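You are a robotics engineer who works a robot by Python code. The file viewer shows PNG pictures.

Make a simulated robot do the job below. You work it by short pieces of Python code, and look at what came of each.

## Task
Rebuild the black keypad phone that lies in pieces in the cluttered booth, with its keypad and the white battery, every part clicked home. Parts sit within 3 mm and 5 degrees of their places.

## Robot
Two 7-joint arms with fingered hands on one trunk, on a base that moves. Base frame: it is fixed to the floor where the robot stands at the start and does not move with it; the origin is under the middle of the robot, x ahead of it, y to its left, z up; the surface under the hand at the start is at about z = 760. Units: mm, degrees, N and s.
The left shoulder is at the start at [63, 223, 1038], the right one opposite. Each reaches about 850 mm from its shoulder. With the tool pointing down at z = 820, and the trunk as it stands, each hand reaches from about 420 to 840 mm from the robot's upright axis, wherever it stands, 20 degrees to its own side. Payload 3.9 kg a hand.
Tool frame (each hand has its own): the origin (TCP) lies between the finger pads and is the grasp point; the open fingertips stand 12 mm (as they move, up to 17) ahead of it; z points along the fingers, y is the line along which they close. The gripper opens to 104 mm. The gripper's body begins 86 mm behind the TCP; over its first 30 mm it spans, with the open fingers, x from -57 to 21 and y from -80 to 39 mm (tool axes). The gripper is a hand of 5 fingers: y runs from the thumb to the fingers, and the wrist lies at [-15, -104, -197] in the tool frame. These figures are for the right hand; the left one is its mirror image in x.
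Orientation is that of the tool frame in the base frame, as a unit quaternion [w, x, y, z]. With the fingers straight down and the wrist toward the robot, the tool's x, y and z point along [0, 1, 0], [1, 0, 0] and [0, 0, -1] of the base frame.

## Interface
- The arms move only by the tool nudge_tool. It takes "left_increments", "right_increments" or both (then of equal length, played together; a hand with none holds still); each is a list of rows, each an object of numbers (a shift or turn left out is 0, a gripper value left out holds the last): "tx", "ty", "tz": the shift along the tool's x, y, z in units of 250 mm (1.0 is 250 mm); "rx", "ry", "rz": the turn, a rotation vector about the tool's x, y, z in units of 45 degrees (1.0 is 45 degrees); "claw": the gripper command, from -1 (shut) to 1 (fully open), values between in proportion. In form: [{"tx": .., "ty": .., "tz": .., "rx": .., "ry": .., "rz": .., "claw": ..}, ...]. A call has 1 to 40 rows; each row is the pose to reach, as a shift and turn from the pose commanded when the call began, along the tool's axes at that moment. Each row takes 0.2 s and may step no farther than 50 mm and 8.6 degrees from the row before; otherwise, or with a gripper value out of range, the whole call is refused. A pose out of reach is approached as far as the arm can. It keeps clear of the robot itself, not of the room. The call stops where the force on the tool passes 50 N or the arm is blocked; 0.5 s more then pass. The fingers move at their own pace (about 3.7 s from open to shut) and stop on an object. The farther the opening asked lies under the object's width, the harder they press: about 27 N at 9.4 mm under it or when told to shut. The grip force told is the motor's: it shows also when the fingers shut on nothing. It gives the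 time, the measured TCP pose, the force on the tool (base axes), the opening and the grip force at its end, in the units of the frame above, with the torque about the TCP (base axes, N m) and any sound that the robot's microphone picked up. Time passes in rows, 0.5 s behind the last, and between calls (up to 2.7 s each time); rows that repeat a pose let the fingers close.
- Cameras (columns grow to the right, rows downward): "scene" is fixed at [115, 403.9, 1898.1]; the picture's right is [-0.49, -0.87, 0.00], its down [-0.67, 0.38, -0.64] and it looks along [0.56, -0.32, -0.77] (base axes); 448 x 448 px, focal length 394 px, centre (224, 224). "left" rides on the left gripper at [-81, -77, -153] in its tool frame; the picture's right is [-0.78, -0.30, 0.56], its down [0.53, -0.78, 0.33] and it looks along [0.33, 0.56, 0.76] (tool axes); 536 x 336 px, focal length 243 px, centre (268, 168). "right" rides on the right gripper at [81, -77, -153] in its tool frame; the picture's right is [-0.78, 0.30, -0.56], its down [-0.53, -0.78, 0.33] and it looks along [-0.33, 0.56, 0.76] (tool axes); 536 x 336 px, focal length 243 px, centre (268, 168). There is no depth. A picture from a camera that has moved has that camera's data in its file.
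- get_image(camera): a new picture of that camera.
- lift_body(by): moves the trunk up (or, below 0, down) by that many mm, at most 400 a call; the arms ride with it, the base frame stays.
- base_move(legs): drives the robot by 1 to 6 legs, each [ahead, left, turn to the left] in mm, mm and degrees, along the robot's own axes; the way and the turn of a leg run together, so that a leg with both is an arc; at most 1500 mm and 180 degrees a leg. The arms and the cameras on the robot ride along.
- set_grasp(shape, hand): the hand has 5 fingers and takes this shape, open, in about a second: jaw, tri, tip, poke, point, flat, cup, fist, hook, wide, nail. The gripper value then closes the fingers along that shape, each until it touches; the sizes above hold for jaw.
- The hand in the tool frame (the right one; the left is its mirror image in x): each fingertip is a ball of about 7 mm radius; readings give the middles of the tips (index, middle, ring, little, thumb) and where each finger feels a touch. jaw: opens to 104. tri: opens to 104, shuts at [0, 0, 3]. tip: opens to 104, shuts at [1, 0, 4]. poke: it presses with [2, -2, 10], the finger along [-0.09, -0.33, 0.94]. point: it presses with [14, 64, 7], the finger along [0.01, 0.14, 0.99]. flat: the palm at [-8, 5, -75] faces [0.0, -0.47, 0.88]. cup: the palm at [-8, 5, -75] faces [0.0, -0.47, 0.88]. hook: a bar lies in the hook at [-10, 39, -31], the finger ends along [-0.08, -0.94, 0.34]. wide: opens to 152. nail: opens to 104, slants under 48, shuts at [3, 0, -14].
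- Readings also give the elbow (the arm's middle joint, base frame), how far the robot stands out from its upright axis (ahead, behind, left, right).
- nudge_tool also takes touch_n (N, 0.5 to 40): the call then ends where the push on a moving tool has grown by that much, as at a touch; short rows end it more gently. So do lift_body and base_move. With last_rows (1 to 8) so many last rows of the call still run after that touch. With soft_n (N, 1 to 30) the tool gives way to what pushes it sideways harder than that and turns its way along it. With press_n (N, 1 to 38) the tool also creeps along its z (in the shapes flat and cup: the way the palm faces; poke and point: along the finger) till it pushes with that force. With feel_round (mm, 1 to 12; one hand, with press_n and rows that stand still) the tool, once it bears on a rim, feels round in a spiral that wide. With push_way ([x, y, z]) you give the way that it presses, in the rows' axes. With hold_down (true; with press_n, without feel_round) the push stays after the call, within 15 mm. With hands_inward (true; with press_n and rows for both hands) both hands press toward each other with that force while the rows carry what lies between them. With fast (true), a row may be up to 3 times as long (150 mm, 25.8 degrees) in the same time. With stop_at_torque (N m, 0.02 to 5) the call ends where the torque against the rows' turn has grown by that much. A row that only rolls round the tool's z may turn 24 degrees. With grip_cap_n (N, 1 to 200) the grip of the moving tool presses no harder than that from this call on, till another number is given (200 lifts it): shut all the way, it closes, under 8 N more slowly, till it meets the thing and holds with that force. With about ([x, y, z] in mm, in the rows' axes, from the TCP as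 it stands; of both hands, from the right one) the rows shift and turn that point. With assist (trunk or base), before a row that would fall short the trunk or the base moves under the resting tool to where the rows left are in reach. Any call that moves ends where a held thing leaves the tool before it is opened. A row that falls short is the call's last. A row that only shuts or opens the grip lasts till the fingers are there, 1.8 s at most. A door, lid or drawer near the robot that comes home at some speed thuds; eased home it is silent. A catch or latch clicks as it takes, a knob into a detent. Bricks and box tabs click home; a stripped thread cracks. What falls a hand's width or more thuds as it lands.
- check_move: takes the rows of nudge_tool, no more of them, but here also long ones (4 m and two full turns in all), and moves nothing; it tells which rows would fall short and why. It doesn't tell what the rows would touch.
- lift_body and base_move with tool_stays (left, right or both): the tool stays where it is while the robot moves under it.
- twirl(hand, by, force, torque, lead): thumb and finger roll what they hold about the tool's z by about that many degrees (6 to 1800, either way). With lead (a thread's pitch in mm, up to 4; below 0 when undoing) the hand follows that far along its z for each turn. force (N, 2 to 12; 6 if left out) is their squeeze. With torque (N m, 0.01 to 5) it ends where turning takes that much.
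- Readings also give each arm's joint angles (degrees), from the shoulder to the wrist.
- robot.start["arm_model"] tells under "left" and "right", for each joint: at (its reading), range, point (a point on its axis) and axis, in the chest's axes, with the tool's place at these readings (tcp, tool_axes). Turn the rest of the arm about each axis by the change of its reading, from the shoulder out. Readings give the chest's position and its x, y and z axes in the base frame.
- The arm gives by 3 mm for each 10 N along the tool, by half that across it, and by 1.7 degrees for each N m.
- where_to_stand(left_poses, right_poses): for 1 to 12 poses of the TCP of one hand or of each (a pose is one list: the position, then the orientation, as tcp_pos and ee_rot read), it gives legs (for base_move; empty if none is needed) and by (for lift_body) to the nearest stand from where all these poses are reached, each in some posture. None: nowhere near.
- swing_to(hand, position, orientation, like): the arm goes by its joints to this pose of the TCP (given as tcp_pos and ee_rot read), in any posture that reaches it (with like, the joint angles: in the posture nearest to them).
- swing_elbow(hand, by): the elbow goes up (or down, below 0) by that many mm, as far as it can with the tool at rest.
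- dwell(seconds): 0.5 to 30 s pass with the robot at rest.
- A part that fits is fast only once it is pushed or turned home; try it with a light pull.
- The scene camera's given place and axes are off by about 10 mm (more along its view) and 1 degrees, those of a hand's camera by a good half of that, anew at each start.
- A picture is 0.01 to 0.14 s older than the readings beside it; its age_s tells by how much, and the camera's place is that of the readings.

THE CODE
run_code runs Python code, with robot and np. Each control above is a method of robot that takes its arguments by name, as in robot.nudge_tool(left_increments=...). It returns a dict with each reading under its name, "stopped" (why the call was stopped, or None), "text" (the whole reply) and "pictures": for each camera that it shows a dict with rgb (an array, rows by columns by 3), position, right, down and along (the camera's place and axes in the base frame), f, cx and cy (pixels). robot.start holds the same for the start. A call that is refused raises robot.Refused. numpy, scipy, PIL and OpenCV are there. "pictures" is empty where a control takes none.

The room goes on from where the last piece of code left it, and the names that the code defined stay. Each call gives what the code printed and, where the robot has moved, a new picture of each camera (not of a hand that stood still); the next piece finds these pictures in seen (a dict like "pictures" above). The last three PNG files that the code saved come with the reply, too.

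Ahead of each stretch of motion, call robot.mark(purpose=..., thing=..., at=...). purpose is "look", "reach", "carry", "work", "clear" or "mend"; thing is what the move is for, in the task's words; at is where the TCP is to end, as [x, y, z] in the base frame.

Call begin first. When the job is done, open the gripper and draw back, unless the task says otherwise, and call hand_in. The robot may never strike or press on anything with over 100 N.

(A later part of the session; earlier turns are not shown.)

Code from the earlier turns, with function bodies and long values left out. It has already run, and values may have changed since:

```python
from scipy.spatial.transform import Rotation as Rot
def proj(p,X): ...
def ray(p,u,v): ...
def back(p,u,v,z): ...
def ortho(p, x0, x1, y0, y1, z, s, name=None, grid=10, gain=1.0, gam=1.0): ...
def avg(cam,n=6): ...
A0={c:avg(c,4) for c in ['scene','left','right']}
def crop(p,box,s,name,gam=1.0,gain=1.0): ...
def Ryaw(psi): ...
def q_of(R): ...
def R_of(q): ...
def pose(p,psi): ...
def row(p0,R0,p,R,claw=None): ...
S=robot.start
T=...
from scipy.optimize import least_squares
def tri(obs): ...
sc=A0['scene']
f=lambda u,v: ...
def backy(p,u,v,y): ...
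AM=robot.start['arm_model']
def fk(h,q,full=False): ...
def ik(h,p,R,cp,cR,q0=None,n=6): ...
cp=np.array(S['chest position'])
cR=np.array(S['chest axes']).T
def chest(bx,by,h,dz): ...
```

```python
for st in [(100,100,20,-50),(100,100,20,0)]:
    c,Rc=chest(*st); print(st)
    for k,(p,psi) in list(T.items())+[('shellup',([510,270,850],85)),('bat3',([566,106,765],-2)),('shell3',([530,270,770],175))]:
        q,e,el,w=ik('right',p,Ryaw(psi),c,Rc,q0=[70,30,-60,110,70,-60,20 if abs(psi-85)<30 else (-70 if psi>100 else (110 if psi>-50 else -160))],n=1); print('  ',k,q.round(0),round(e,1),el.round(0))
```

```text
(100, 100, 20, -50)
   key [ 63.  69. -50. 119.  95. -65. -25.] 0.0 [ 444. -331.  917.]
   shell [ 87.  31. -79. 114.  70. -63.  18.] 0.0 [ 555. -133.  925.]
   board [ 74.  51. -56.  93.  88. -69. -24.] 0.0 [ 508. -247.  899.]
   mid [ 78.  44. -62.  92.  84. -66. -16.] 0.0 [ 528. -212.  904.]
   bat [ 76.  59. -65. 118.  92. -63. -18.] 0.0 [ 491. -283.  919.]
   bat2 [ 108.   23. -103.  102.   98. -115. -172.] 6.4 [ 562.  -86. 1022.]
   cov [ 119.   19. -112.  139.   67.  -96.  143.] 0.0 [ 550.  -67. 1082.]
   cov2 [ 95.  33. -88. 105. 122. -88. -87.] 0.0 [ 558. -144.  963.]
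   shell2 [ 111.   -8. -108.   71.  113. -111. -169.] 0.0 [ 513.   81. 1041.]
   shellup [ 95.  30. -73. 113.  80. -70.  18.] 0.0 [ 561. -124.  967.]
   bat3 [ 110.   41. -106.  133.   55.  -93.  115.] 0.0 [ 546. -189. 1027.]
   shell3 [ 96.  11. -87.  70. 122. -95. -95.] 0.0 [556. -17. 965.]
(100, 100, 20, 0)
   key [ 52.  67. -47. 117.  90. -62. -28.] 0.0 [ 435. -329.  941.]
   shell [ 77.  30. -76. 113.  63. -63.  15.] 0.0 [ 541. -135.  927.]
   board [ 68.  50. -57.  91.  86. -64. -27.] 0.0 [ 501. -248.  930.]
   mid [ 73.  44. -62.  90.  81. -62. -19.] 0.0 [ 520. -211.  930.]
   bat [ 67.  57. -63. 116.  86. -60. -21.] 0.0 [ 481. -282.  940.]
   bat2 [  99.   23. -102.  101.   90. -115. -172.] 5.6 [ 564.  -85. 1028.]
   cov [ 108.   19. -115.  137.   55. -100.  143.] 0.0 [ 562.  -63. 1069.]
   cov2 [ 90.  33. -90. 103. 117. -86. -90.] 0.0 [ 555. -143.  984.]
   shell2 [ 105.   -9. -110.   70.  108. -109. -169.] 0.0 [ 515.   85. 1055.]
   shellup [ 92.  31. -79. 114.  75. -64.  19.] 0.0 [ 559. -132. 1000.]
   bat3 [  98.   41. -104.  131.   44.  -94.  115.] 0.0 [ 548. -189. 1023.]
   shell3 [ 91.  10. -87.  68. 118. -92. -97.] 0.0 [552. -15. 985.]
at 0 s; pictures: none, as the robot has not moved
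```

```python
print('right board',back(sc,*f(1112,680),760),back(sc,*f(1178,527),1000),back(sc,*f(868,190),1000))
HP={'tcp':[0,0,0],'fing':[-20,70,5],'thumb':[0,-68,5],'cam':[95,-85,-165],'knuck':[-20,50,-90]}
for st in [(30,200,12,0),(30,200,12,-60)]:
    c,Rc=chest(*st); print(st)
    for k,(p,psi) in list(T.items())+[('shellup',([510,270,850],85)),('bat3',([566,106,765],-2)),('shell3',([530,270,770],175))]:
        q,e,el,w=ik('right',p,Ryaw(psi),c,Rc,q0=[70,30,-60,110,70,-60,20 if abs(psi-85)<30 else (-70 if psi>100 else (110 if psi>-50 else -160))],n=1); print('  ',k,q.round(0),round(e,1),el.round(0))
c,Rc=chest(30,200,12,0)
q1,e,el,w=ik('right',[565,50,900],Ryaw(80),c,Rc,q0=[70,30,-60,110,70,-60,0],n=1);print(q1,e,el)
q0=np.array(S['right_joint angles'])
for t in np.linspace(0,1,11):
    p,R,pts=fk('right',q0+(q1-q0)*t,True)
    print(round(t,1),{k:(Rc@(p+R@np.array(v))+c).round(0).tolist() for k,v in HP.items()},(Rc@pts[3]+c).round(0))
```

```text
right board [ 409.09 -302.37  760.  ] [ 435.24 -316.8  1000.  ] [ 978.16 -353.74 1000.  ]
(30, 200, 12, 0)
   key [ 60.  58. -46.  93.  99. -74. -52.] 0.0 [ 340. -238.  927.]
   shell [ 77.  36. -72. 104.  78. -61. -10.] 0.0 [ 426. -123.  933.]
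   board [ 77.  40. -58.  62.  95. -71. -53.] 0.0 [ 420. -145.  943.]
   mid [ 77.  35. -58.  64.  90. -69. -45.] 0.0 [ 429. -118.  936.]
   bat [ 71.  54. -62.  96.  99. -68. -47.] 0.0 [ 373. -214.  943.]
   bat2 [ 118.   19. -130.  103.   90.  -91. -172.] 49.4 [ 455.  -31. 1123.]
   cov [  96.   42. -103.  136.   41.  -94.  111.] 0.0 [ 430. -154. 1014.]
   cov2 [  95.   35.  -96.   92.  120.  -94. -110.] 0.0 [ 447. -114. 1009.]
   shell2 [  99.    2. -101.   78.   91. -115. -172.] 19.0 [ 457.   74. 1025.]
   shellup [ 89.  36. -73. 106.  87. -65.  -6.] 0.0 [ 441. -123.  988.]
   bat3 [ 86.  52. -88. 121.  41. -83.  87.] 0.0 [ 396. -201.  985.]
   shell3 [  94.   10.  -92.   56.  119. -100. -115.] 0.0 [ 463.   29. 1000.]
(30, 200, 12, -60)
   key [ 70.  60. -50.  95. 103. -78. -48.] 0.0 [ 349. -243.  900.]
   shell [ 86.  36. -73. 106.  85. -64.  -7.] 0.0 [ 438. -123.  915.]
   board [ 85.  41. -62.  64.  99. -75. -49.] 0.0 [ 426. -151.  916.]
   mid [ 85.  37. -63.  66.  95. -72. -41.] 0.0 [ 437. -126.  914.]
   bat [ 80.  55. -64.  97. 104. -72. -43.] 0.0 [ 381. -217.  915.]
   bat2 [ 116.   25. -115.  104.   90. -107. -172.] 55.6 [ 453.  -60. 1053.]
   cov [ 111.   42. -105.  138.   55.  -92.  112.] 0.0 [ 428. -153. 1021.]
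   cov2 [ 102.   35.  -95.   93.  126.  -97. -107.] 0.0 [ 447. -117.  985.]
   shell2 [ 108.    2. -102.   80.  100. -115. -172.] 20.2 [ 455.   71. 1018.]
   shellup [ 94.  35. -69. 104.  92. -71.  -5.] 0.0 [ 447. -115.  953.]
   bat3 [100.  52. -92. 123.  51. -85.  87.] 0.0 [ 401. -202.  975.]
   shell3 [ 100.   10.  -92.   58.  125. -103. -112.] 0.0 [465.  25. 976.]
[ 80.63  62.7  -52.97 101.51 104.13 -78.79 -31.46] 0.006540395820234993 [ 352.76 -249.23  993.75]
0.0 {'tcp': [459.0, 278.0, 1079.0], 'fing': [532.0, 273.0, 1074.0], 'thumb': [392.0, 264.0, 1074.0], 'cam': [356.0, 353.0, 1244.0], 'knuck': [512.0, 269.0, 1169.0]} [ 446.  -21. 1152.]
0.1 {'tcp': [395.0, 317.0, 1066.0], 'fing': [459.0, 325.0, 1031.0], 'thumb': [334.0, 293.0, 1085.0], 'cam': [372.0, 332.0, 1273.0], 'knuck': [483.0, 295.0, 1120.0]} [ 451.  -46. 1130.]
0.2 {'tcp': [339.0, 341.0, 1112.0], 'fing': [378.0, 363.0, 1055.0], 'thumb': [293.0, 309.0, 1151.0], 'cam': [418.0, 300.0, 1301.0], 'knuck': [440.0, 313.0, 1110.0]} [ 453.  -70. 1108.]
0.3 {'tcp': [331.0, 346.0, 1201.0], 'fing': [337.0, 382.0, 1138.0], 'thumb': [307.0, 306.0, 1250.0], 'cam': [488.0, 258.0, 1305.0], 'knuck': [411.0, 319.0, 1139.0]} [ 450.  -95. 1087.]
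0.4 {'tcp': [391.0, 329.0, 1289.0], 'fing': [369.0, 378.0, 1239.0], 'thumb': [390.0, 281.0, 1336.0], 'cam': [561.0, 210.0, 1271.0], 'knuck': [419.0, 311.0, 1189.0]} [ 445. -119. 1066.]
0.5 {'tcp': [504.0, 292.0, 1329.0], 'fing': [467.0, 350.0, 1306.0], 'thumb': [522.0, 235.0, 1363.0], 'cam': [610.0, 162.0, 1204.0], 'knuck': [468.0, 289.0, 1230.0]} [ 436. -143. 1048.]
0.6 {'tcp': [628.0, 240.0, 1295.0], 'fing': [595.0, 304.0, 1302.0], 'thumb': [652.0, 177.0, 1309.0], 'cam': [620.0, 119.0, 1125.0], 'knuck': [542.0, 255.0, 1237.0]} [ 424. -167. 1031.]
0.7 {'tcp': [713.0, 184.0, 1196.0], 'fing': [699.0, 250.0, 1222.0], 'thumb': [731.0, 118.0, 1191.0], 'cam': [590.0, 83.0, 1060.0], 'knuck': [612.0, 214.0, 1200.0]} [ 409. -189. 1017.]
0.8 {'tcp': [727.0, 133.0, 1067.0], 'fing': [738.0, 199.0, 1096.0], 'thumb': [732.0, 66.0, 1052.0], 'cam': [539.0, 51.0, 1029.0], 'knuck': [651.0, 171.0, 1129.0]} [ 392. -210. 1006.]
0.9 {'tcp': [668.0, 90.0, 957.0], 'fing': [698.0, 155.0, 972.0], 'thumb': [661.0, 23.0, 943.0], 'cam': [488.0, 19.0, 1034.0], 'knuck': [644.0, 132.0, 1049.0]} [ 373. -231.  998.]
1.0 {'tcp': [565.0, 50.0, 900.0], 'fing': [597.0, 115.0, 895.0], 'thumb': [553.0, -17.0, 895.0], 'cam': [457.0, -17.0, 1065.0], 'knuck': [593.0, 96.0, 990.0]} [ 353. -249.  994.]
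at 0 s; pictures: none, as the robot has not moved
```

```python
c,Rc=chest(20,200,12,0)
for k,p,psi,j7 in [('bat2',[566,106,765],-88,160),('board',[700,90,765],78,-50),('mid',[695,145,765],77,-50)]:
    q,e,el,w=ik('right',p,Ryaw(psi),c,Rc,q0=[90,30,-90,100,70,-90,j7],n=1); print(k,q,e,el)
def show(r):
    print('stopped:',r['stopped'])
    print('\n'.join(l for l in r['text'].split('\n') if not l.startswith('left_')))
robot.mark(purpose='reach',thing='keypad',at=[450,278,1077])
S=robot.base_move(legs=[[42,196,12]]); print(S['text'])
```

```text
bat2 [ 112.58   22.   -121.63   89.31   91.42  -98.92  162.99] 0.0017678561730890324 [ 449.65  -45.65 1092.79]
board [ 78.71  38.02 -59.85  58.44  96.52 -71.42 -54.84] 0.0018291639371753833 [ 415.28 -136.02  947.75]
mid [ 78.47  33.15 -59.64  60.55  91.63 -69.24 -47.41] 0.00026246553198960404 [ 423.63 -110.27  941.12]
clock: 2.4
left_tcp_pos: [372.2, 666.3, 1056.0]
left_ee_rot: [0.0, 0.624, 0.781, -0.001]
left_ft_force: [0.8, -0.7, -0.9]
left_moment: [0.0, 0.0, 0.01]
left_finger_gap: 103.7
left_grip_force: 0.1
left_shape: jaw
left_fingertips: [[-6.3, 57.9, 2.6], [10.9, 59.0, 4.0], [27.9, 60.0, 0.4], [42.9, 57.5, -18.9], [-0.3, -59.7, 1.2]]
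left_joint angles: [81.2, 63.2, -16.8, 110.6, 74.6, -115.4, 28.9]
left_elbow: [115.9, 743.9, 1007.1]
right_tcp_pos: [449.5, 278.9, 1077.4]
right_ee_rot: [0.001, 0.625, 0.781, -0.001]
right_ft_force: [0.0, -0.3, -0.3]
right_moment: [0.03, -0.02, 0.01]
right_finger_gap: 103.6
right_grip_force: 0.2
right_shape: jaw
right_fingertips: [[5.9, 57.7, 2.0], [-10.8, 59.3, 4.4], [-28.1, 58.9, 0.6], [-43.2, 56.3, -18.4], [-0.5, -59.0, 1.5]]
right_joint angles: [120.0, 17.3, -64.6, 107.0, -101.3, 113.5, -96.5]
right_elbow: [438.4, -22.9, 1153.9]
trunk travel left (down, up): [-164.0, 228.0]
robot x, y, heading: [20.8, 197.1, 12.5]
stands out: [521.0, 428.0, 592.0, 370.0]
chest position: [44.7, 202.3, 1044.9]
chest axes: [[0.9591, 0.2136, -0.1855], [-0.2176, 0.976, -0.0013], [0.1808, 0.0416, 0.9826]]
at 2 s; pictures: scene, right, left
```

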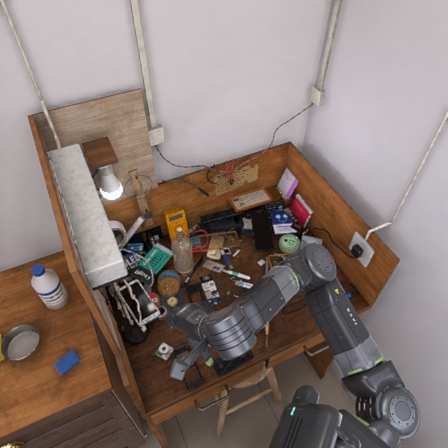

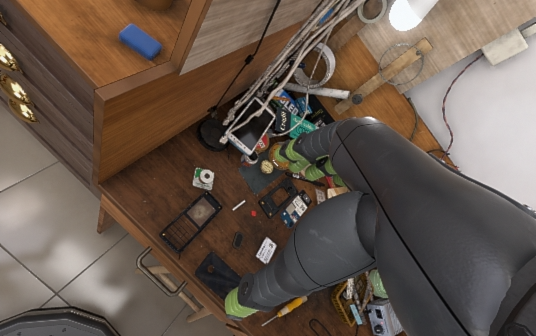

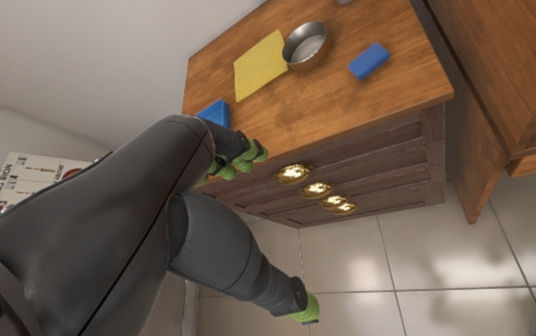

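```python
V=[]  # views of right camera: dict(pic, tcp, R)
def grab(n=4,tag=''):
    p=avg('right',n); v=dict(p); v['tcp']=np.array(S['right_tcp_pos']); v['R']=R_of(S['right_ee_rot']); v['tag']=tag; v['tips']=np.array(S['right_fingertips']); V.append(v); return v
v=dict(A0['right']); v['tcp']=np.array(robot.start['right_tcp_pos']); v['R']=R_of(robot.start['right_ee_rot']); v['tag']='start'; v['tips']=np.array(robot.start['right_fingertips']); V.append(v)
v=grab(tag='base')
print('bulb',tri([(sc,111,188),(v,403,14)]))
ortho(v,420,780,0,360,762,3,'a.png',grid=20,gam=0.6)
c=np.array(S['chest position']); Rc=np.array(S['chest axes']).T
q0=np.array(S['right_joint angles'])
q1,e,el,w=ik('right',[565,55,890],Ryaw(80),c,Rc,q0=[70,30,-60,110,70,-60,0],n=1);print(q1,e,el)
def seg(qa,qb,n=9,pr=False):
    out=[]
    for t in np.linspace(0,1,n):
        p,R,pts=fk('right',qa+(qb-qa)*t,True)
        out.append([Rc@(p+R@np.array(v))+c for v in HP.values()]+[Rc@pts[3]+c])
        if pr: print(np.round(out[-1]).astype(int).tolist())
    o=np.array(out); a,b=o[0,0],o[-1,0]; d=(b-a)/np.linalg.norm(b-a)
    s=np.clip((o[:,0]-a)@d,0,np.linalg.norm(b-a)); dev=np.linalg.norm(o[:,0]-a-s[:,None]*d,axis=1)
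    return o,dev
def cost(qm):
    o1,d1=seg(q0,qm);o2,d2=seg(qm,q1);o=np.r_[o1,o2]
    L=np.linalg.norm(np.diff(o[:,0],axis=0),axis=1).sum()
    return np.r_[np.maximum(d1-140,0),np.maximum(d2-140,0),(np.clip(o[:,:5,1]-275,0,None)*np.clip((o[:,:5,0]-400)/60,0,1)).ravel(),np.maximum(o[:,:5,0]-730,0).ravel(),np.maximum(880-o[:,:,2],0).ravel(),np.maximum(-250-o[:,5,1],0),np.maximum(330-o[:,:5,0],0).ravel(),L/30,(qm-(q0+q1)/2)/8]
s=least_squares(cost,(q0+q1)/2,max_nfev=40); qm=s.x; print(qm,s.cost)
print(seg(q0,qm,pr=True)[1]);print(seg(qm,q1,pr=True)[1])
```

```text
bulb (array([ 952.21,  281.85, 1114.87]), [array([ 4. , -1.2]), array([-3.4, -5. ])])
[ 80.56  61.45 -54.31  99.99 102.98 -77.55 -31.77] 0.0016194258737775673 [ 351.64 -246.46  990.49]
[ 76.45  63.14 -69.3  108.96  17.41  30.39 -42.55] 556.8356260898795
[[448, 277, 1078], [520, 272, 1073], [381, 262, 1073], [344, 351, 1243], [501, 268, 1168], [438, -23, 1152]]
[[418, 280, 1037], [484, 277, 1007], [354, 265, 1054], [382, 331, 1236], [499, 260, 1101], [445, -53, 1121]]
[[383, 283, 1022], [433, 282, 969], [329, 269, 1060], [428, 306, 1225], [480, 250, 1047], [445, -84, 1090]]
[[359, 286, 1032], [383, 287, 963], [322, 272, 1088], [481, 275, 1201], [452, 240, 1014], [440, -114, 1061]]
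[[359, 287, 1059], [353, 293, 986], [345, 272, 1124], [534, 238, 1161], [426, 231, 1001], [429, -145, 1035]]
[[388, 282, 1087], [354, 297, 1024], [400, 263, 1152], [576, 194, 1103], [413, 222, 1005], [413, -174, 1013]]
[[445, 268, 1101], [391, 293, 1059], [479, 242, 1154], [599, 145, 1034], [419, 211, 1017], [392, -202, 995]]
[[516, 239, 1088], [456, 277, 1074], [565, 203, 1121], [598, 95, 962], [446, 194, 1025], [368, -228, 983]]
[[587, 195, 1044], [535, 245, 1058], [636, 149, 1052], [572, 47, 898], [488, 169, 1021], [341, -253, 977]]
[  0.    50.57  85.47 100.01  91.52  60.34  24.66  26.3    0.  ]
[[587, 195, 1044], [535, 245, 1058], [636, 149, 1052], [572, 47, 898], [488, 169, 1021], [341, -253, 977]]
[[645, 172, 1043], [609, 230, 1069], [684, 117, 1039], [569, 38, 902], [540, 167, 1043], [343, -252, 979]]
[[688, 145, 1026], [670, 207, 1060], [716, 84, 1013], [559, 31, 909], [587, 157, 1052], [344, -251, 980]]
[[713, 119, 997], [713, 182, 1034], [728, 55, 978], [544, 26, 919], [625, 144, 1048], [346, -250, 982]]
[[717, 97, 963], [733, 160, 997], [720, 33, 941], [525, 22, 934], [649, 130, 1035], [347, -249, 984]]
[[701, 82, 929], [729, 143, 957], [694, 17, 909], [505, 18, 957], [657, 119, 1017], [348, -249, 985]]
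[[667, 72, 903], [702, 133, 920], [654, 7, 887], [485, 12, 985], [650, 111, 999], [349, -248, 987]]
[[620, 64, 889], [656, 127, 895], [605, -1, 879], [469, 2, 1018], [627, 106, 985], [350, -247, 989]]
[[565, 55, 890], [597, 120, 885], [553, -12, 885], [457, -12, 1055], [593, 101, 980], [352, -246, 990]]
[  0.    61.6  108.84 137.03 144.17 130.83  99.68  54.63   0.  ]
at 2 s; pictures: a.png
```

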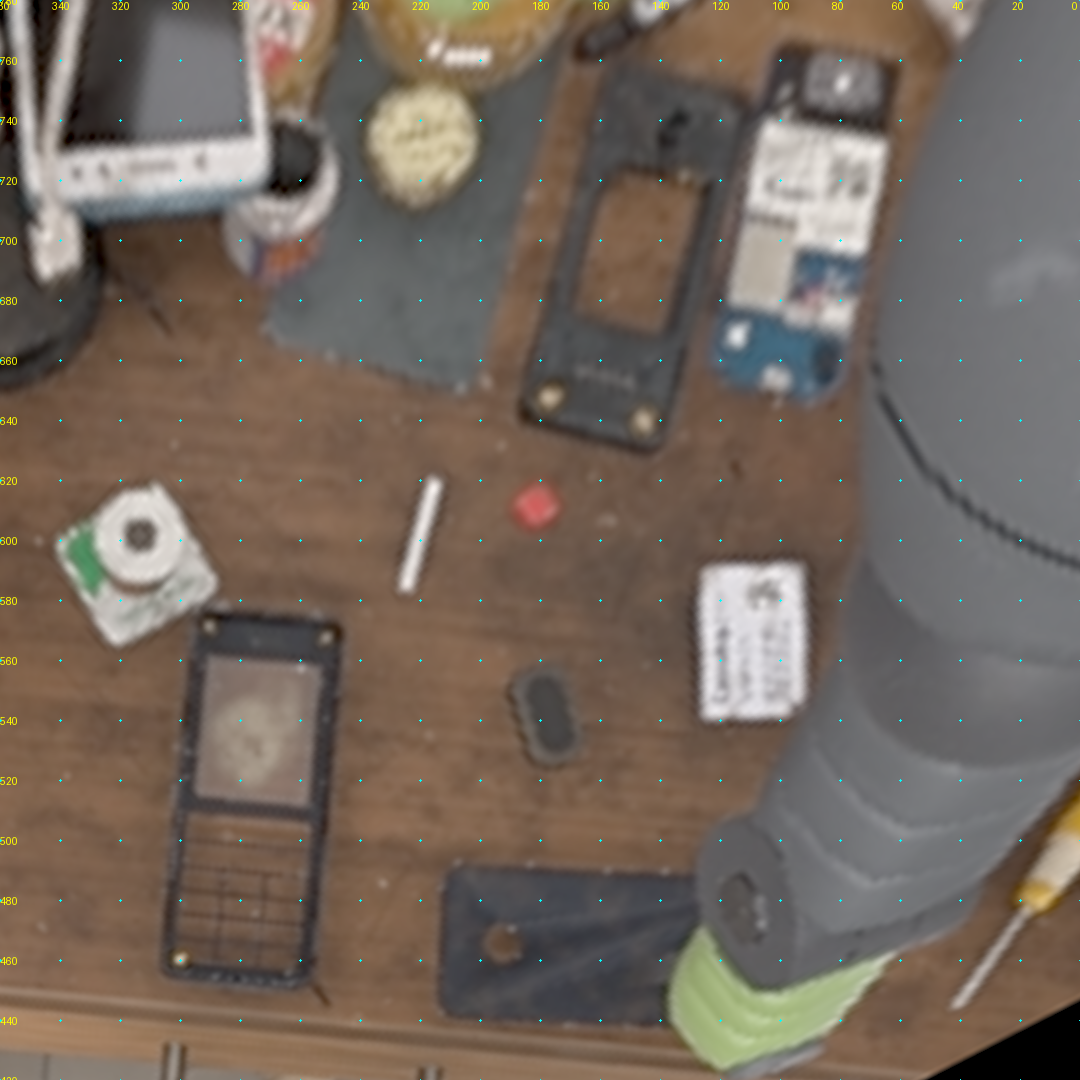

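```python
p,R=fk('right',qm); pm=Rc@p+c; Rm=Rot.from_matrix(Rc@R).as_matrix()
robot.mark(purpose='reach',thing='keypad',at=[565,55,890])
S=robot.swing_to(hand='right',position=pm.tolist(),orientation=q_of(Rm),like=qm.tolist()); show(S)
if not S['stopped'] and np.abs(np.array(S['right_joint angles'])-qm).max()<15:
    S=robot.swing_to(hand='right',position=[565,55,890],orientation=q_of(Ryaw(80)),like=q1.tolist()); show(S)
    S=robot.set_grasp(shape='nail',hand='right'); show(S)
```

```text
Traceback (most recent call last):
  File "code11", line 4, in <module>
    S=robot.swing_to(hand='right',position=pm.tolist(),orientation=q_of(Rm),like=qm.tolist()); show(S)
Refused: it found no way there; nothing moved
at 2 s; pictures: scene
```

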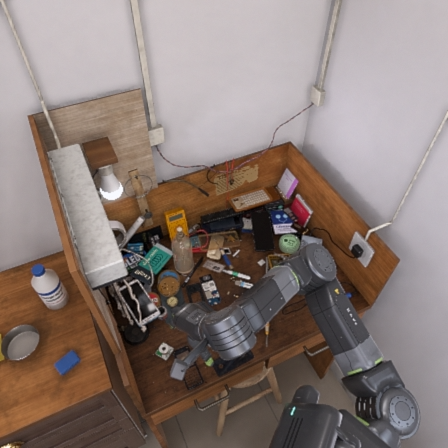

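```python
def cost(qm):
    o1,d1=seg(q0,qm);o2,d2=seg(qm,q1);o=np.r_[o1,o2]
    L=np.linalg.norm(np.diff(o[:,0],axis=0),axis=1).sum()
    return np.r_[np.maximum(d1-150,0),np.maximum(d2-150,0),(np.clip(o[:,:5,1]-275,0,None)*np.clip((o[:,:5,0]-400)/60,0,1)).ravel(),np.maximum(o[:,:5,0]-750,0).ravel(),np.maximum(880-o[:,:,2],0).ravel(),np.maximum(-205-o1[:,5,1],0),np.maximum(330-o[:,:5,0],0).ravel(),np.maximum(min(o1[0,0,2],o1[-1,0,2])-10-o1[:,0,2],0),L/30,(qm-(q0+q1)/2)/8]
s=least_squares(cost,(q0+q1)/2,max_nfev=40); qm=s.x; print(qm,s.cost)
print(seg(q0,qm,pr=True)[1]);print(seg(qm,q1,pr=True)[1])
p0=np.array(S['right_tcp_pos']);R0=R_of(S['right_ee_rot'])
rows=[]
for t in np.linspace(0,1,21)[1:]:
    p,R=fk('right',q0+(qm-q0)*t); rows.append(row(p0,R0,Rc@p+c,Rot.from_matrix(Rc@R).as_matrix()))
for t in np.linspace(0,1,21)[1:]:
    p,R=fk('right',qm+(q1-qm)*t); rows.append(row(p0,R0,Rc@p+c,Rot.from_matrix(Rc@R).as_matrix()))
print(robot.check_move(right_increments=rows)['text'])
print(robot.check_move(right_increments=rows[:20])['text'])
print(robot.check_move(right_increments=rows[-1:])['text'])
```

```text
[ 58.05  50.1  -21.95 104.37  14.92  35.49  38.02] 943.1708817872249
[[448, 277, 1078], [520, 272, 1073], [381, 262, 1073], [344, 351, 1243], [501, 268, 1168], [438, -23, 1152]]
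[[410, 297, 1060], [473, 291, 1024], [345, 289, 1080], [392, 327, 1266], [491, 260, 1114], [448, -44, 1111]]
[[376, 309, 1073], [415, 303, 1012], [326, 303, 1119], [456, 290, 1265], [463, 250, 1077], [452, -67, 1071]]
[[362, 307, 1110], [364, 306, 1037], [341, 301, 1174], [519, 246, 1233], [426, 237, 1065], [448, -91, 1032]]
[[374, 291, 1155], [337, 296, 1092], [388, 281, 1221], [560, 200, 1177], [394, 218, 1082], [438, -115, 996]]
[[408, 261, 1194], [344, 271, 1161], [455, 248, 1242], [569, 157, 1112], [380, 189, 1123], [422, -140, 965]]
[[458, 220, 1219], [386, 230, 1227], [523, 207, 1233], [548, 118, 1061], [395, 148, 1174], [402, -164, 939]]
[[512, 171, 1227], [454, 175, 1272], [575, 164, 1203], [510, 79, 1040], [440, 95, 1218], [378, -189, 919]]
[[563, 119, 1219], [538, 111, 1287], [605, 123, 1165], [474, 36, 1049], [506, 33, 1239], [351, -212, 906]]
[  0.    47.04  78.24  95.81 107.24 108.28  87.86  49.77   0.  ]
[[563, 119, 1219], [538, 111, 1287], [605, 123, 1165], [474, 36, 1049], [506, 33, 1239], [351, -212, 906]]
[[620, 115, 1214], [608, 110, 1286], [650, 115, 1153], [487, 51, 1066], [556, 39, 1246], [354, -216, 917]]
[[669, 114, 1185], [673, 115, 1258], [686, 106, 1119], [501, 61, 1074], [605, 49, 1235], [356, -220, 928]]
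[[704, 114, 1136], [723, 123, 1206], [705, 96, 1070], [511, 67, 1071], [647, 63, 1208], [357, -224, 940]]
[[717, 112, 1076], [751, 132, 1137], [703, 83, 1016], [514, 66, 1062], [675, 78, 1166], [358, -229, 950]]
[[706, 107, 1013], [751, 139, 1060], [682, 66, 964], [507, 58, 1051], [686, 92, 1114], [357, -233, 961]]
[[673, 97, 956], [722, 142, 986], [645, 44, 922], [492, 42, 1044], [674, 102, 1061], [356, -237, 971]]
[[624, 79, 914], [669, 136, 925], [600, 18, 896], [473, 19, 1045], [642, 106, 1014], [354, -242, 981]]
[[565, 55, 890], [597, 120, 885], [553, -12, 885], [457, -12, 1055], [593, 101, 980], [352, -246, 990]]
[  0.    56.96 106.5  140.85 154.36 144.58 112.49  62.23   0.  ]
right hand would fall short: row 15, 16, 17, 34, 35, 36, 37, 38, 39, 40 (row 15: joint 4 at its end (1 is at the shoulder); short by 6.0 mm and 85.0 degrees; another posture of the arm reaches the last pose; with assist the robot looks for a place from which the rows are in reach)
right fingertips at the last pose, as now bent (base frame): [[568.0, 112.0, 887.0], [584.0, 110.0, 886.0], [601.0, 107.0, 890.0], [616.0, 103.0, 909.0], [553.0, -4.0, 888.0]]
right hand would fall short: row 15, 16, 17 (row 15: joint 4 at its end (1 is at the shoulder); short by 6.0 mm and 85.0 degrees; another posture of the arm reaches the last pose; with assist the robot looks for a place from which the rows are in reach)
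right fingertips at the last pose, as now bent (base frame): [[525.0, 123.0, 1264.0], [536.0, 114.0, 1274.0], [546.0, 101.0, 1280.0], [549.0, 77.0, 1280.0], [597.0, 119.0, 1172.0]]
right hand would fall short: row 1 (row 1: joint 7 at its end (1 is at the shoulder); short by 89.0 mm and 19.0 degrees; another posture of the arm reaches the last pose; with assist the robot looks for a place from which the rows are in reach)
right fingertips at the last pose, as now bent (base frame): [[568.0, 112.0, 887.0], [584.0, 110.0, 886.0], [601.0, 107.0, 890.0], [616.0, 103.0, 909.0], [553.0, -4.0, 888.0]]
at 2 s; pictures: scene
```

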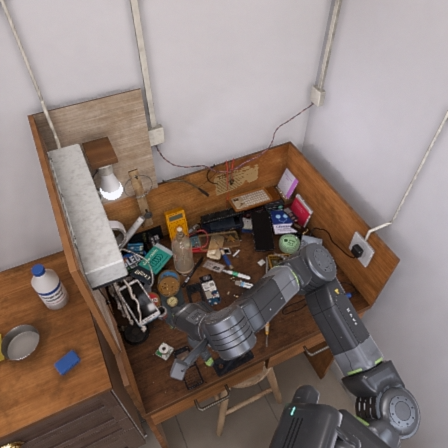

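```python
p,R=fk('right',qm); pm=Rc@p+c; Rm=Rot.from_matrix(Rc@R).as_matrix()
robot.mark(purpose='reach',thing='keypad',at=[565,55,890])
S=robot.swing_to(hand='right',position=pm.tolist(),orientation=q_of(Rm),like=qm.tolist()); show(S)
if not S['stopped'] and np.abs(np.array(S['right_joint angles'])-qm).max()<15:
    S=robot.swing_to(hand='right',position=[565,55,890],orientation=q_of(Ryaw(80)),like=q1.tolist()); show(S)
    S=robot.set_grasp(shape='nail',hand='right'); show(S)
```

```text
Traceback (most recent call last):
  File "code13", line 4, in <module>
    S=robot.swing_to(hand='right',position=pm.tolist(),orientation=q_of(Rm),like=qm.tolist()); show(S)
Refused: it found no way there; nothing moved
at 2 s; pictures: scene
```

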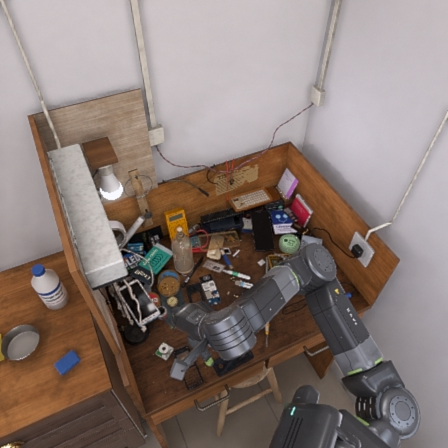

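```python
for p,psi in [([520,120,960],30),([500,100,1000],40),([540,100,920],45)]:
    qa,e,el,w=ik('right',p,Ryaw(psi),c,Rc,q0=q0,n=1);print(p,psi,qa,e,el)
    print(seg(qa,q1,pr=True)[1])
    print(robot.check_move(right_increments=[row(p0,R0,p,Ryaw(psi))])['text'])
```

```text
[520, 120, 960] 30 [ 115.1    58.39  -82.53  123.26 -100.52   77.79 -130.15] 0.0011277444241953657 [ 366.2  -231.53 1087.86]
[[520, 120, 960], [591, 138, 955], [461, 86, 955], [399, 160, 1125], [573, 128, 1050], [366, -232, 1088]]
[[453, 207, 997], [517, 231, 970], [394, 175, 1004], [423, 150, 1196], [541, 174, 1045], [368, -233, 1075]]
[[436, 253, 1099], [482, 287, 1055], [381, 221, 1124], [492, 108, 1239], [524, 202, 1074], [368, -234, 1062]]
[[495, 242, 1201], [518, 292, 1153], [455, 204, 1241], [573, 49, 1219], [537, 206, 1112], [367, -236, 1049]]
[[605, 186, 1235], [608, 251, 1201], [586, 137, 1278], [620, 1, 1141], [576, 188, 1135], [366, -237, 1037]]
[[703, 119, 1175], [703, 191, 1165], [701, 57, 1205], [609, -19, 1051], [622, 159, 1123], [364, -239, 1025]]
[[733, 71, 1054], [744, 143, 1062], [735, 4, 1064], [552, -15, 998], [650, 130, 1079], [360, -241, 1013]]
[[677, 56, 940], [704, 123, 948], [672, -12, 936], [489, -6, 1005], [641, 111, 1021], [356, -244, 1001]]
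[[565, 55, 890], [597, 120, 885], [553, -12, 885], [457, -12, 1055], [593, 101, 980], [352, -246, 990]]
[  0.   115.77 209.81 271.43 295.63 282.86 230.74 122.42   0.  ]
every row is in reach
right fingertips at the last pose, as now bent (base frame): [[566.0, 153.0, 957.0], [575.0, 139.0, 956.0], [584.0, 124.0, 960.0], [589.0, 110.0, 979.0], [467.0, 90.0, 958.0]]
[500, 100, 1000] 40 [ 115.68   62.54  -74.65  122.15  -89.39   79.72 -144.81] 0.0055636076056104185 [ 348.62 -248.99 1086.97]
[[500, 100, 1000], [566, 130, 995], [448, 56, 995], [374, 118, 1165], [551, 117, 1090], [349, -249, 1087]]
[[439, 187, 1046], [501, 221, 1027], [384, 147, 1044], [399, 110, 1236], [525, 162, 1100], [352, -248, 1075]]
[[426, 227, 1149], [475, 268, 1115], [370, 190, 1162], [471, 70, 1279], [519, 183, 1130], [355, -247, 1064]]
[[487, 212, 1246], [516, 265, 1205], [442, 171, 1278], [559, 16, 1257], [539, 182, 1160], [356, -246, 1052]]
[[599, 158, 1271], [608, 223, 1240], [575, 108, 1311], [616, -25, 1173], [579, 164, 1169], [357, -246, 1039]]
[[700, 99, 1202], [702, 171, 1192], [696, 38, 1231], [610, -37, 1072], [622, 141, 1145], [357, -246, 1027]]
[[733, 62, 1071], [743, 134, 1079], [735, -5, 1082], [554, -26, 1010], [648, 120, 1093], [356, -246, 1015]]
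[[677, 53, 948], [703, 121, 958], [673, -15, 944], [489, -12, 1010], [639, 107, 1030], [354, -246, 1003]]
[[565, 55, 890], [597, 120, 885], [553, -12, 885], [457, -12, 1055], [593, 101, 980], [352, -246, 990]]
[  0.   115.82 209.43 270.44 294.79 284.5  237.23 126.65   0.  ]
every row is in reach
right fingertips at the last pose, as now bent (base frame): [[539.0, 141.0, 997.0], [551.0, 128.0, 996.0], [562.0, 115.0, 1000.0], [570.0, 103.0, 1019.0], [453.0, 61.0, 998.0]]
[540, 100, 920] 45 [ 104.11   63.74  -78.66  118.69  -96.59   68.   -155.06] 0.0013056481223590562 [ 350.32 -252.   1051.97]
[[540, 100, 920], [604, 135, 915], [492, 52, 915], [413, 107, 1085], [589, 121, 1010], [350, -252, 1052]]
[[491, 188, 981], [554, 221, 966], [435, 150, 975], [440, 104, 1165], [574, 158, 1037], [352, -251, 1045]]
[[492, 226, 1089], [548, 261, 1058], [431, 198, 1099], [508, 61, 1215], [578, 169, 1073], [353, -250, 1037]]
[[555, 204, 1183], [594, 249, 1140], [503, 175, 1215], [587, -1, 1200], [600, 162, 1098], [354, -249, 1030]]
[[652, 143, 1204], [671, 202, 1166], [621, 102, 1249], [631, -48, 1124], [629, 143, 1102], [354, -248, 1022]]
[[729, 79, 1141], [738, 149, 1122], [720, 23, 1178], [616, -59, 1034], [653, 123, 1084], [354, -248, 1014]]
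[[741, 44, 1027], [755, 116, 1028], [741, -22, 1044], [556, -41, 985], [660, 108, 1047], [354, -247, 1006]]
[[677, 43, 927], [703, 111, 933], [672, -25, 927], [490, -18, 998], [641, 102, 1007], [353, -247, 998]]
[[565, 55, 890], [597, 120, 885], [553, -12, 885], [457, -12, 1055], [593, 101, 980], [352, -246, 990]]
[  0.   118.   216.54 282.9  308.78 291.58 223.71 118.57   0.  ]
every row is in reach
right fingertips at the last pose, as now bent (base frame): [[575.0, 144.0, 917.0], [588.0, 133.0, 916.0], [600.0, 121.0, 920.0], [609.0, 109.0, 939.0], [497.0, 57.0, 918.0]]
at 2 s; pictures: scene
```

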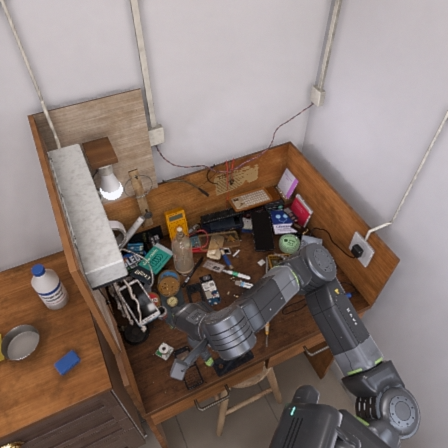

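```python
robot.mark(purpose='reach',thing='keypad',at=[565,55,890])
try:
    S=robot.swing_to(hand='right',position=[565,55,890],orientation=q_of(Ryaw(80)),like=q1.tolist()); show(S)
except robot.Refused as e: print(e)
```

```text
stopped: None
clock: 8.2
right_tcp_pos: [565.9, 55.2, 889.2]
right_ee_rot: [0.001, 0.085, 0.996, 0.001]
right_ft_force: [-0.6, -0.1, 0.0]
right_moment: [-0.03, -0.04, 0.0]
right_finger_gap: 103.7
right_grip_force: 0.1
right_shape: jaw
right_fingertips: [[5.9, 57.7, 2.0], [-10.8, 59.3, 4.4], [-28.1, 58.9, 0.6], [-43.2, 56.3, -18.4], [-0.5, -59.0, 1.5]]
right_joint angles: [79.7, 61.5, -53.0, 100.4, 102.9, -77.9, -31.9]
right_elbow: [350.7, -245.3, 985.4]
trunk travel left (down, up): [-164.0, 228.0]
robot x, y, heading: [20.8, 197.1, 12.5]
stands out: [572.0, 428.0, 591.0, 579.0]
chest position: [45.3, 200.4, 1045.1]
chest axes: [[0.9591, 0.2138, -0.1855], [-0.2176, 0.976, -0.0002], [0.181, 0.0406, 0.9826]]
at 8 s; pictures: scene, right
```

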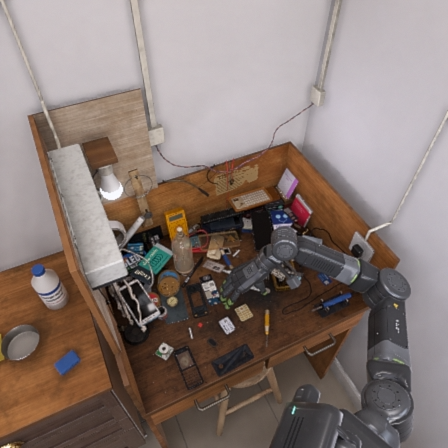

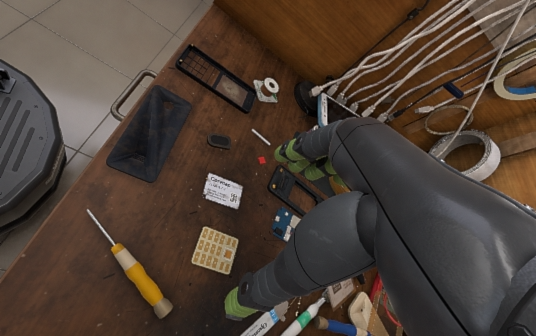

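```python
v=grab(6,tag='over key jaw')
S=robot.set_grasp(shape='nail',hand='right'); show(S)
v=grab(6,tag='over key')
ortho(v,420,720,0,340,762,3.5,'a.png',grid=20,gam=0.6)
ortho(v,530,620,0,140,763,9,'b.png',grid=10,gam=0.9)
crop(v,(90,30,290,200),6,'c.png',0.5,1.3)
```

```text
stopped: None
clock: 9.2
right_tcp_pos: [565.9, 55.1, 889.3]
right_ee_rot: [0.001, 0.085, 0.996, 0.001]
right_ft_force: [0.2, -0.2, 0.6]
right_moment: [0.0, 0.01, -0.01]
right_finger_gap: 97.8
right_grip_force: 0.1
right_shape: nail
right_fingertips: [[0.3, 58.4, 2.1], [-8.9, -4.4, -44.8], [-24.8, -6.6, -53.5], [-36.0, -9.9, -54.7], [-0.5, -59.0, 1.5]]
right_joint angles: [79.7, 61.6, -52.9, 100.4, 102.9, -77.9, -31.9]
right_elbow: [350.7, -245.3, 985.4]
trunk travel left (down, up): [-164.0, 228.0]
robot x, y, heading: [20.8, 197.1, 12.5]
stands out: [567.0, 428.0, 591.0, 579.0]
chest position: [45.3, 200.4, 1045.1]
chest axes: [[0.9591, 0.2138, -0.1855], [-0.2176, 0.976, -0.0002], [0.181, 0.0406, 0.9826]]
at 10 s; pictures: scene, right, a.png, b.png, c.png
```

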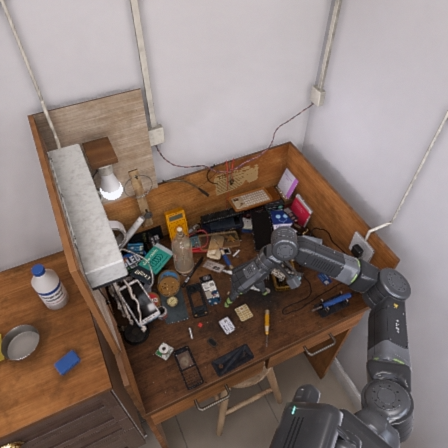

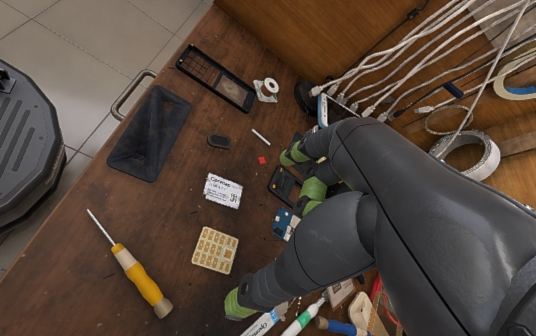

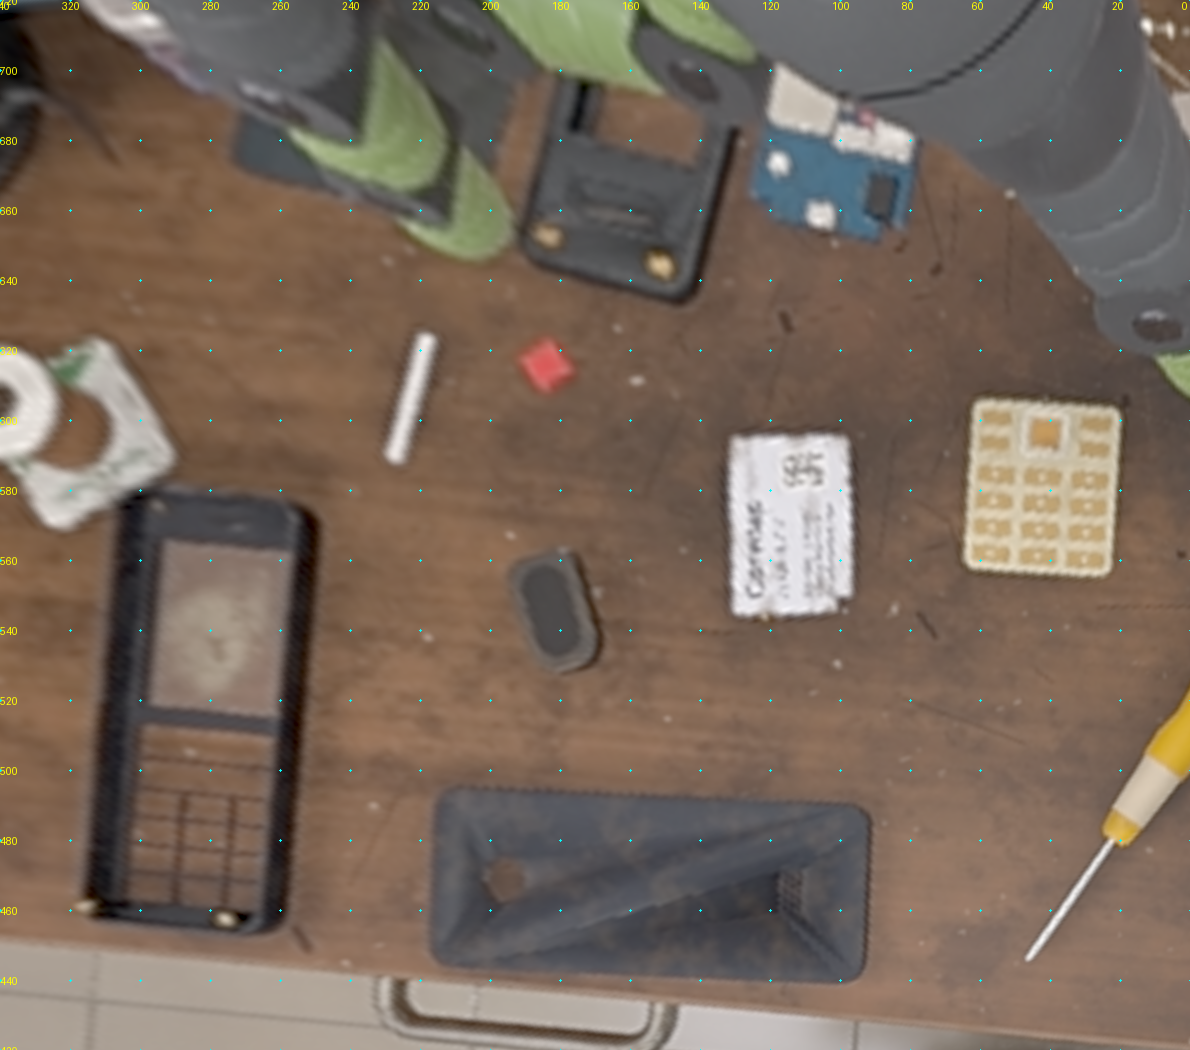

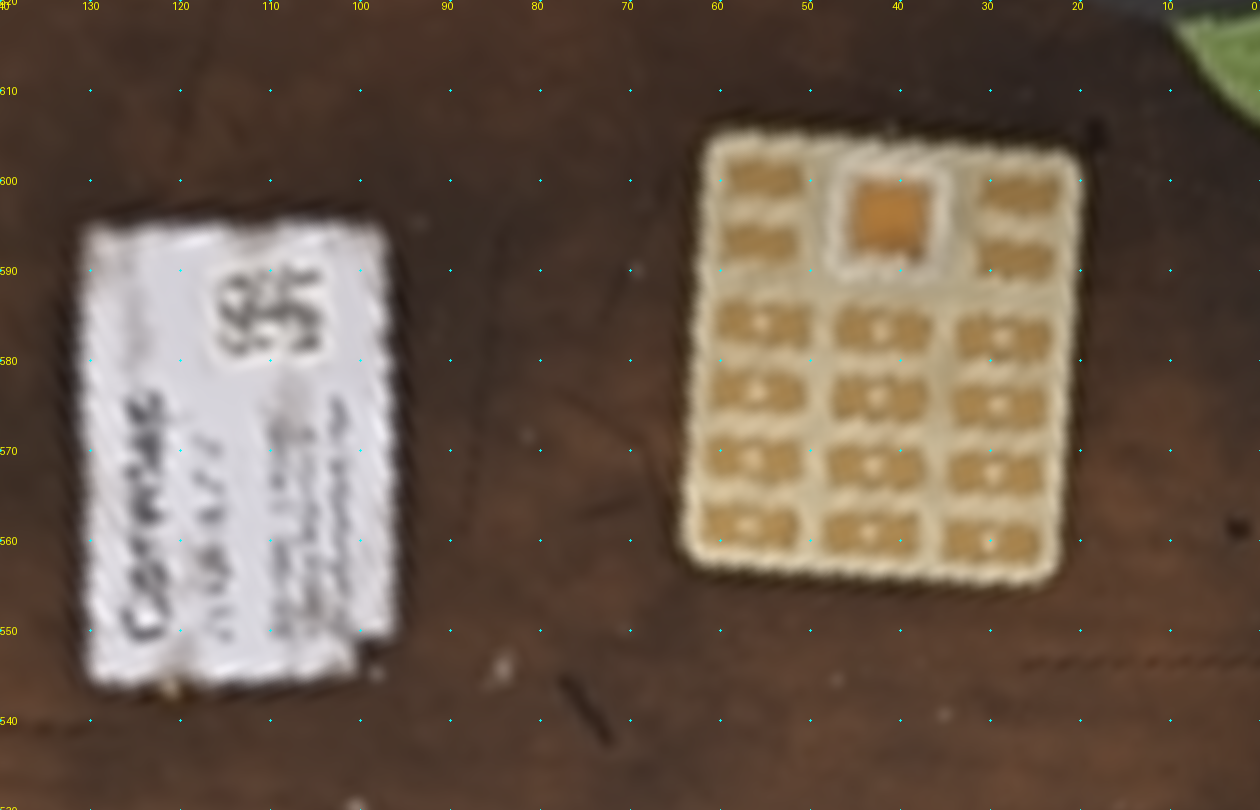

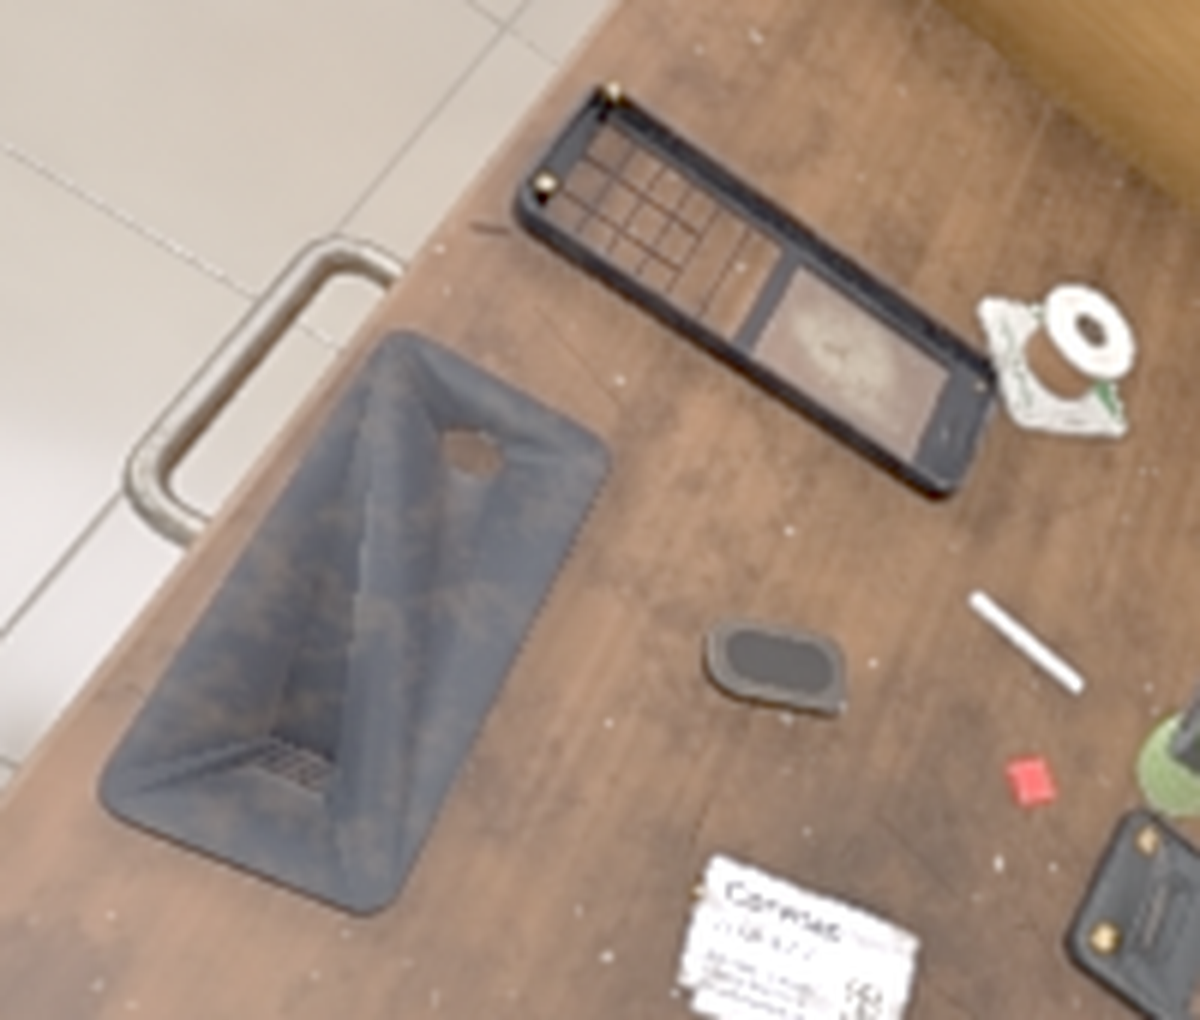

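```python
from scipy.spatial.transform import Slerp
CMD=[np.array([565,55,890.]),Ryaw(80)]
def claw_of(g): return float(np.clip(2*g/104-1,-1,1))
def meas(): return np.array(S['right_tcp_pos']),R_of(S['right_ee_rot'])
def brief(r):
    skip=('left_','trunk','robot x','stands','chest','right_shape')
    print('stopped:',r['stopped'],'|',' | '.join(l.replace('right_','') for l in r['text'].split('\n') if not l.startswith(skip)))
def plan(wps,step=35,rstep=7.5,gap=None,hold=0,ease=True):
    # wps: list of (p,R); smooth timing over the whole polyline
    P=[CMD[0]]+[np.array(w[0],float) for w in wps]; Rs=[CMD[1]]+[w[1] if not np.isscalar(w[1]) else Ryaw(w[1]) for w in wps]
    st=[w[2] if len(w)>2 else step for w in wps]
    d=[max(np.linalg.norm(P[i+1]-P[i])/st[i],np.degrees(Rot.from_matrix(Rs[i].T@Rs[i+1]).magnitude())/rstep,1e-6) for i in range(len(wps))]
    cum=np.r_[0,np.cumsum(d)]; L=cum[-1]
    if ease and L>2:
        n=int(np.ceil(L-1))+2; w=np.ones(n); w[0]=w[-1]=0.5
    else:
        n=max(1,int(np.ceil(L))); w=np.ones(n)
    s=np.minimum(np.cumsum(w)/w.sum()*L,L); sl=Slerp(cum,Rot.from_matrix(Rs)); rows=[]
    for x in s:
        p=np.array([np.interp(x,cum,np.array(P)[:,k]) for k in range(3)])
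        rows.append(row(CMD[0],CMD[1],p,sl(x).as_matrix(),None if gap is None else claw_of(gap)))
    return rows+[rows[-1]]*hold,P[-1],Rs[-1]
def go(wps,step=35,rstep=7.5,gap=None,hold=0,ease=True,**kw):
    global S
    rows,p,R=plan(wps,step,rstep,gap,hold,ease)
    S=robot.nudge_tool(right_increments=rows,**kw); brief(S)
    if S['stopped'] or 'press_n' in kw: CMD[0]=np.r_[p[:2],S['right_tcp_pos'][2]] if np.linalg.norm(p[:2]-meas()[0][:2])<2.5 else meas()[0]
    else: CMD[0]=p
    CMD[1]=R
    return S
def chk(wps,**kw): print(robot.check_move(right_increments=plan(wps,**kw)[0])['text'])
robot.mark(purpose='reach',thing='keypad',at=[580,41.5,790])
go([([579.7,41.5,790],86.7)],step=25,gap=53,hold=3)
v=grab(6,tag='key hover')
ortho(v,530,630,-10,140,763,8,'b.png',grid=10,gam=0.8)
```

```text
stopped: None | clock: 12.3 | tcp_pos: [578.7, 41.8, 789.5] | ee_rot: [0.0, 0.027, 1.0, -0.002] | ft_force: [0.2, -0.1, 0.0] | mean force: [-0.49, -0.13, -0.32] | moment: [0.01, 0.0, -0.02] | finger_gap: 53.1 | grip_force: 0.1 | fingertips: [[0.3, 33.8, -9.9], [-9.9, -4.7, -46.8], [-25.3, -7.1, -55.2], [-35.8, -7.8, -61.7], [0.4, -33.3, -11.0]] | joint angles: [68.5, 59.8, -54.6, 93.3, 102.1, -72.3, -49.2] | elbow: [341.5, -242.5, 951.9] | right joints allow a turn about the tool's z of: [210.0, -140.0]
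at 12 s; pictures: scene, right, b.png
```

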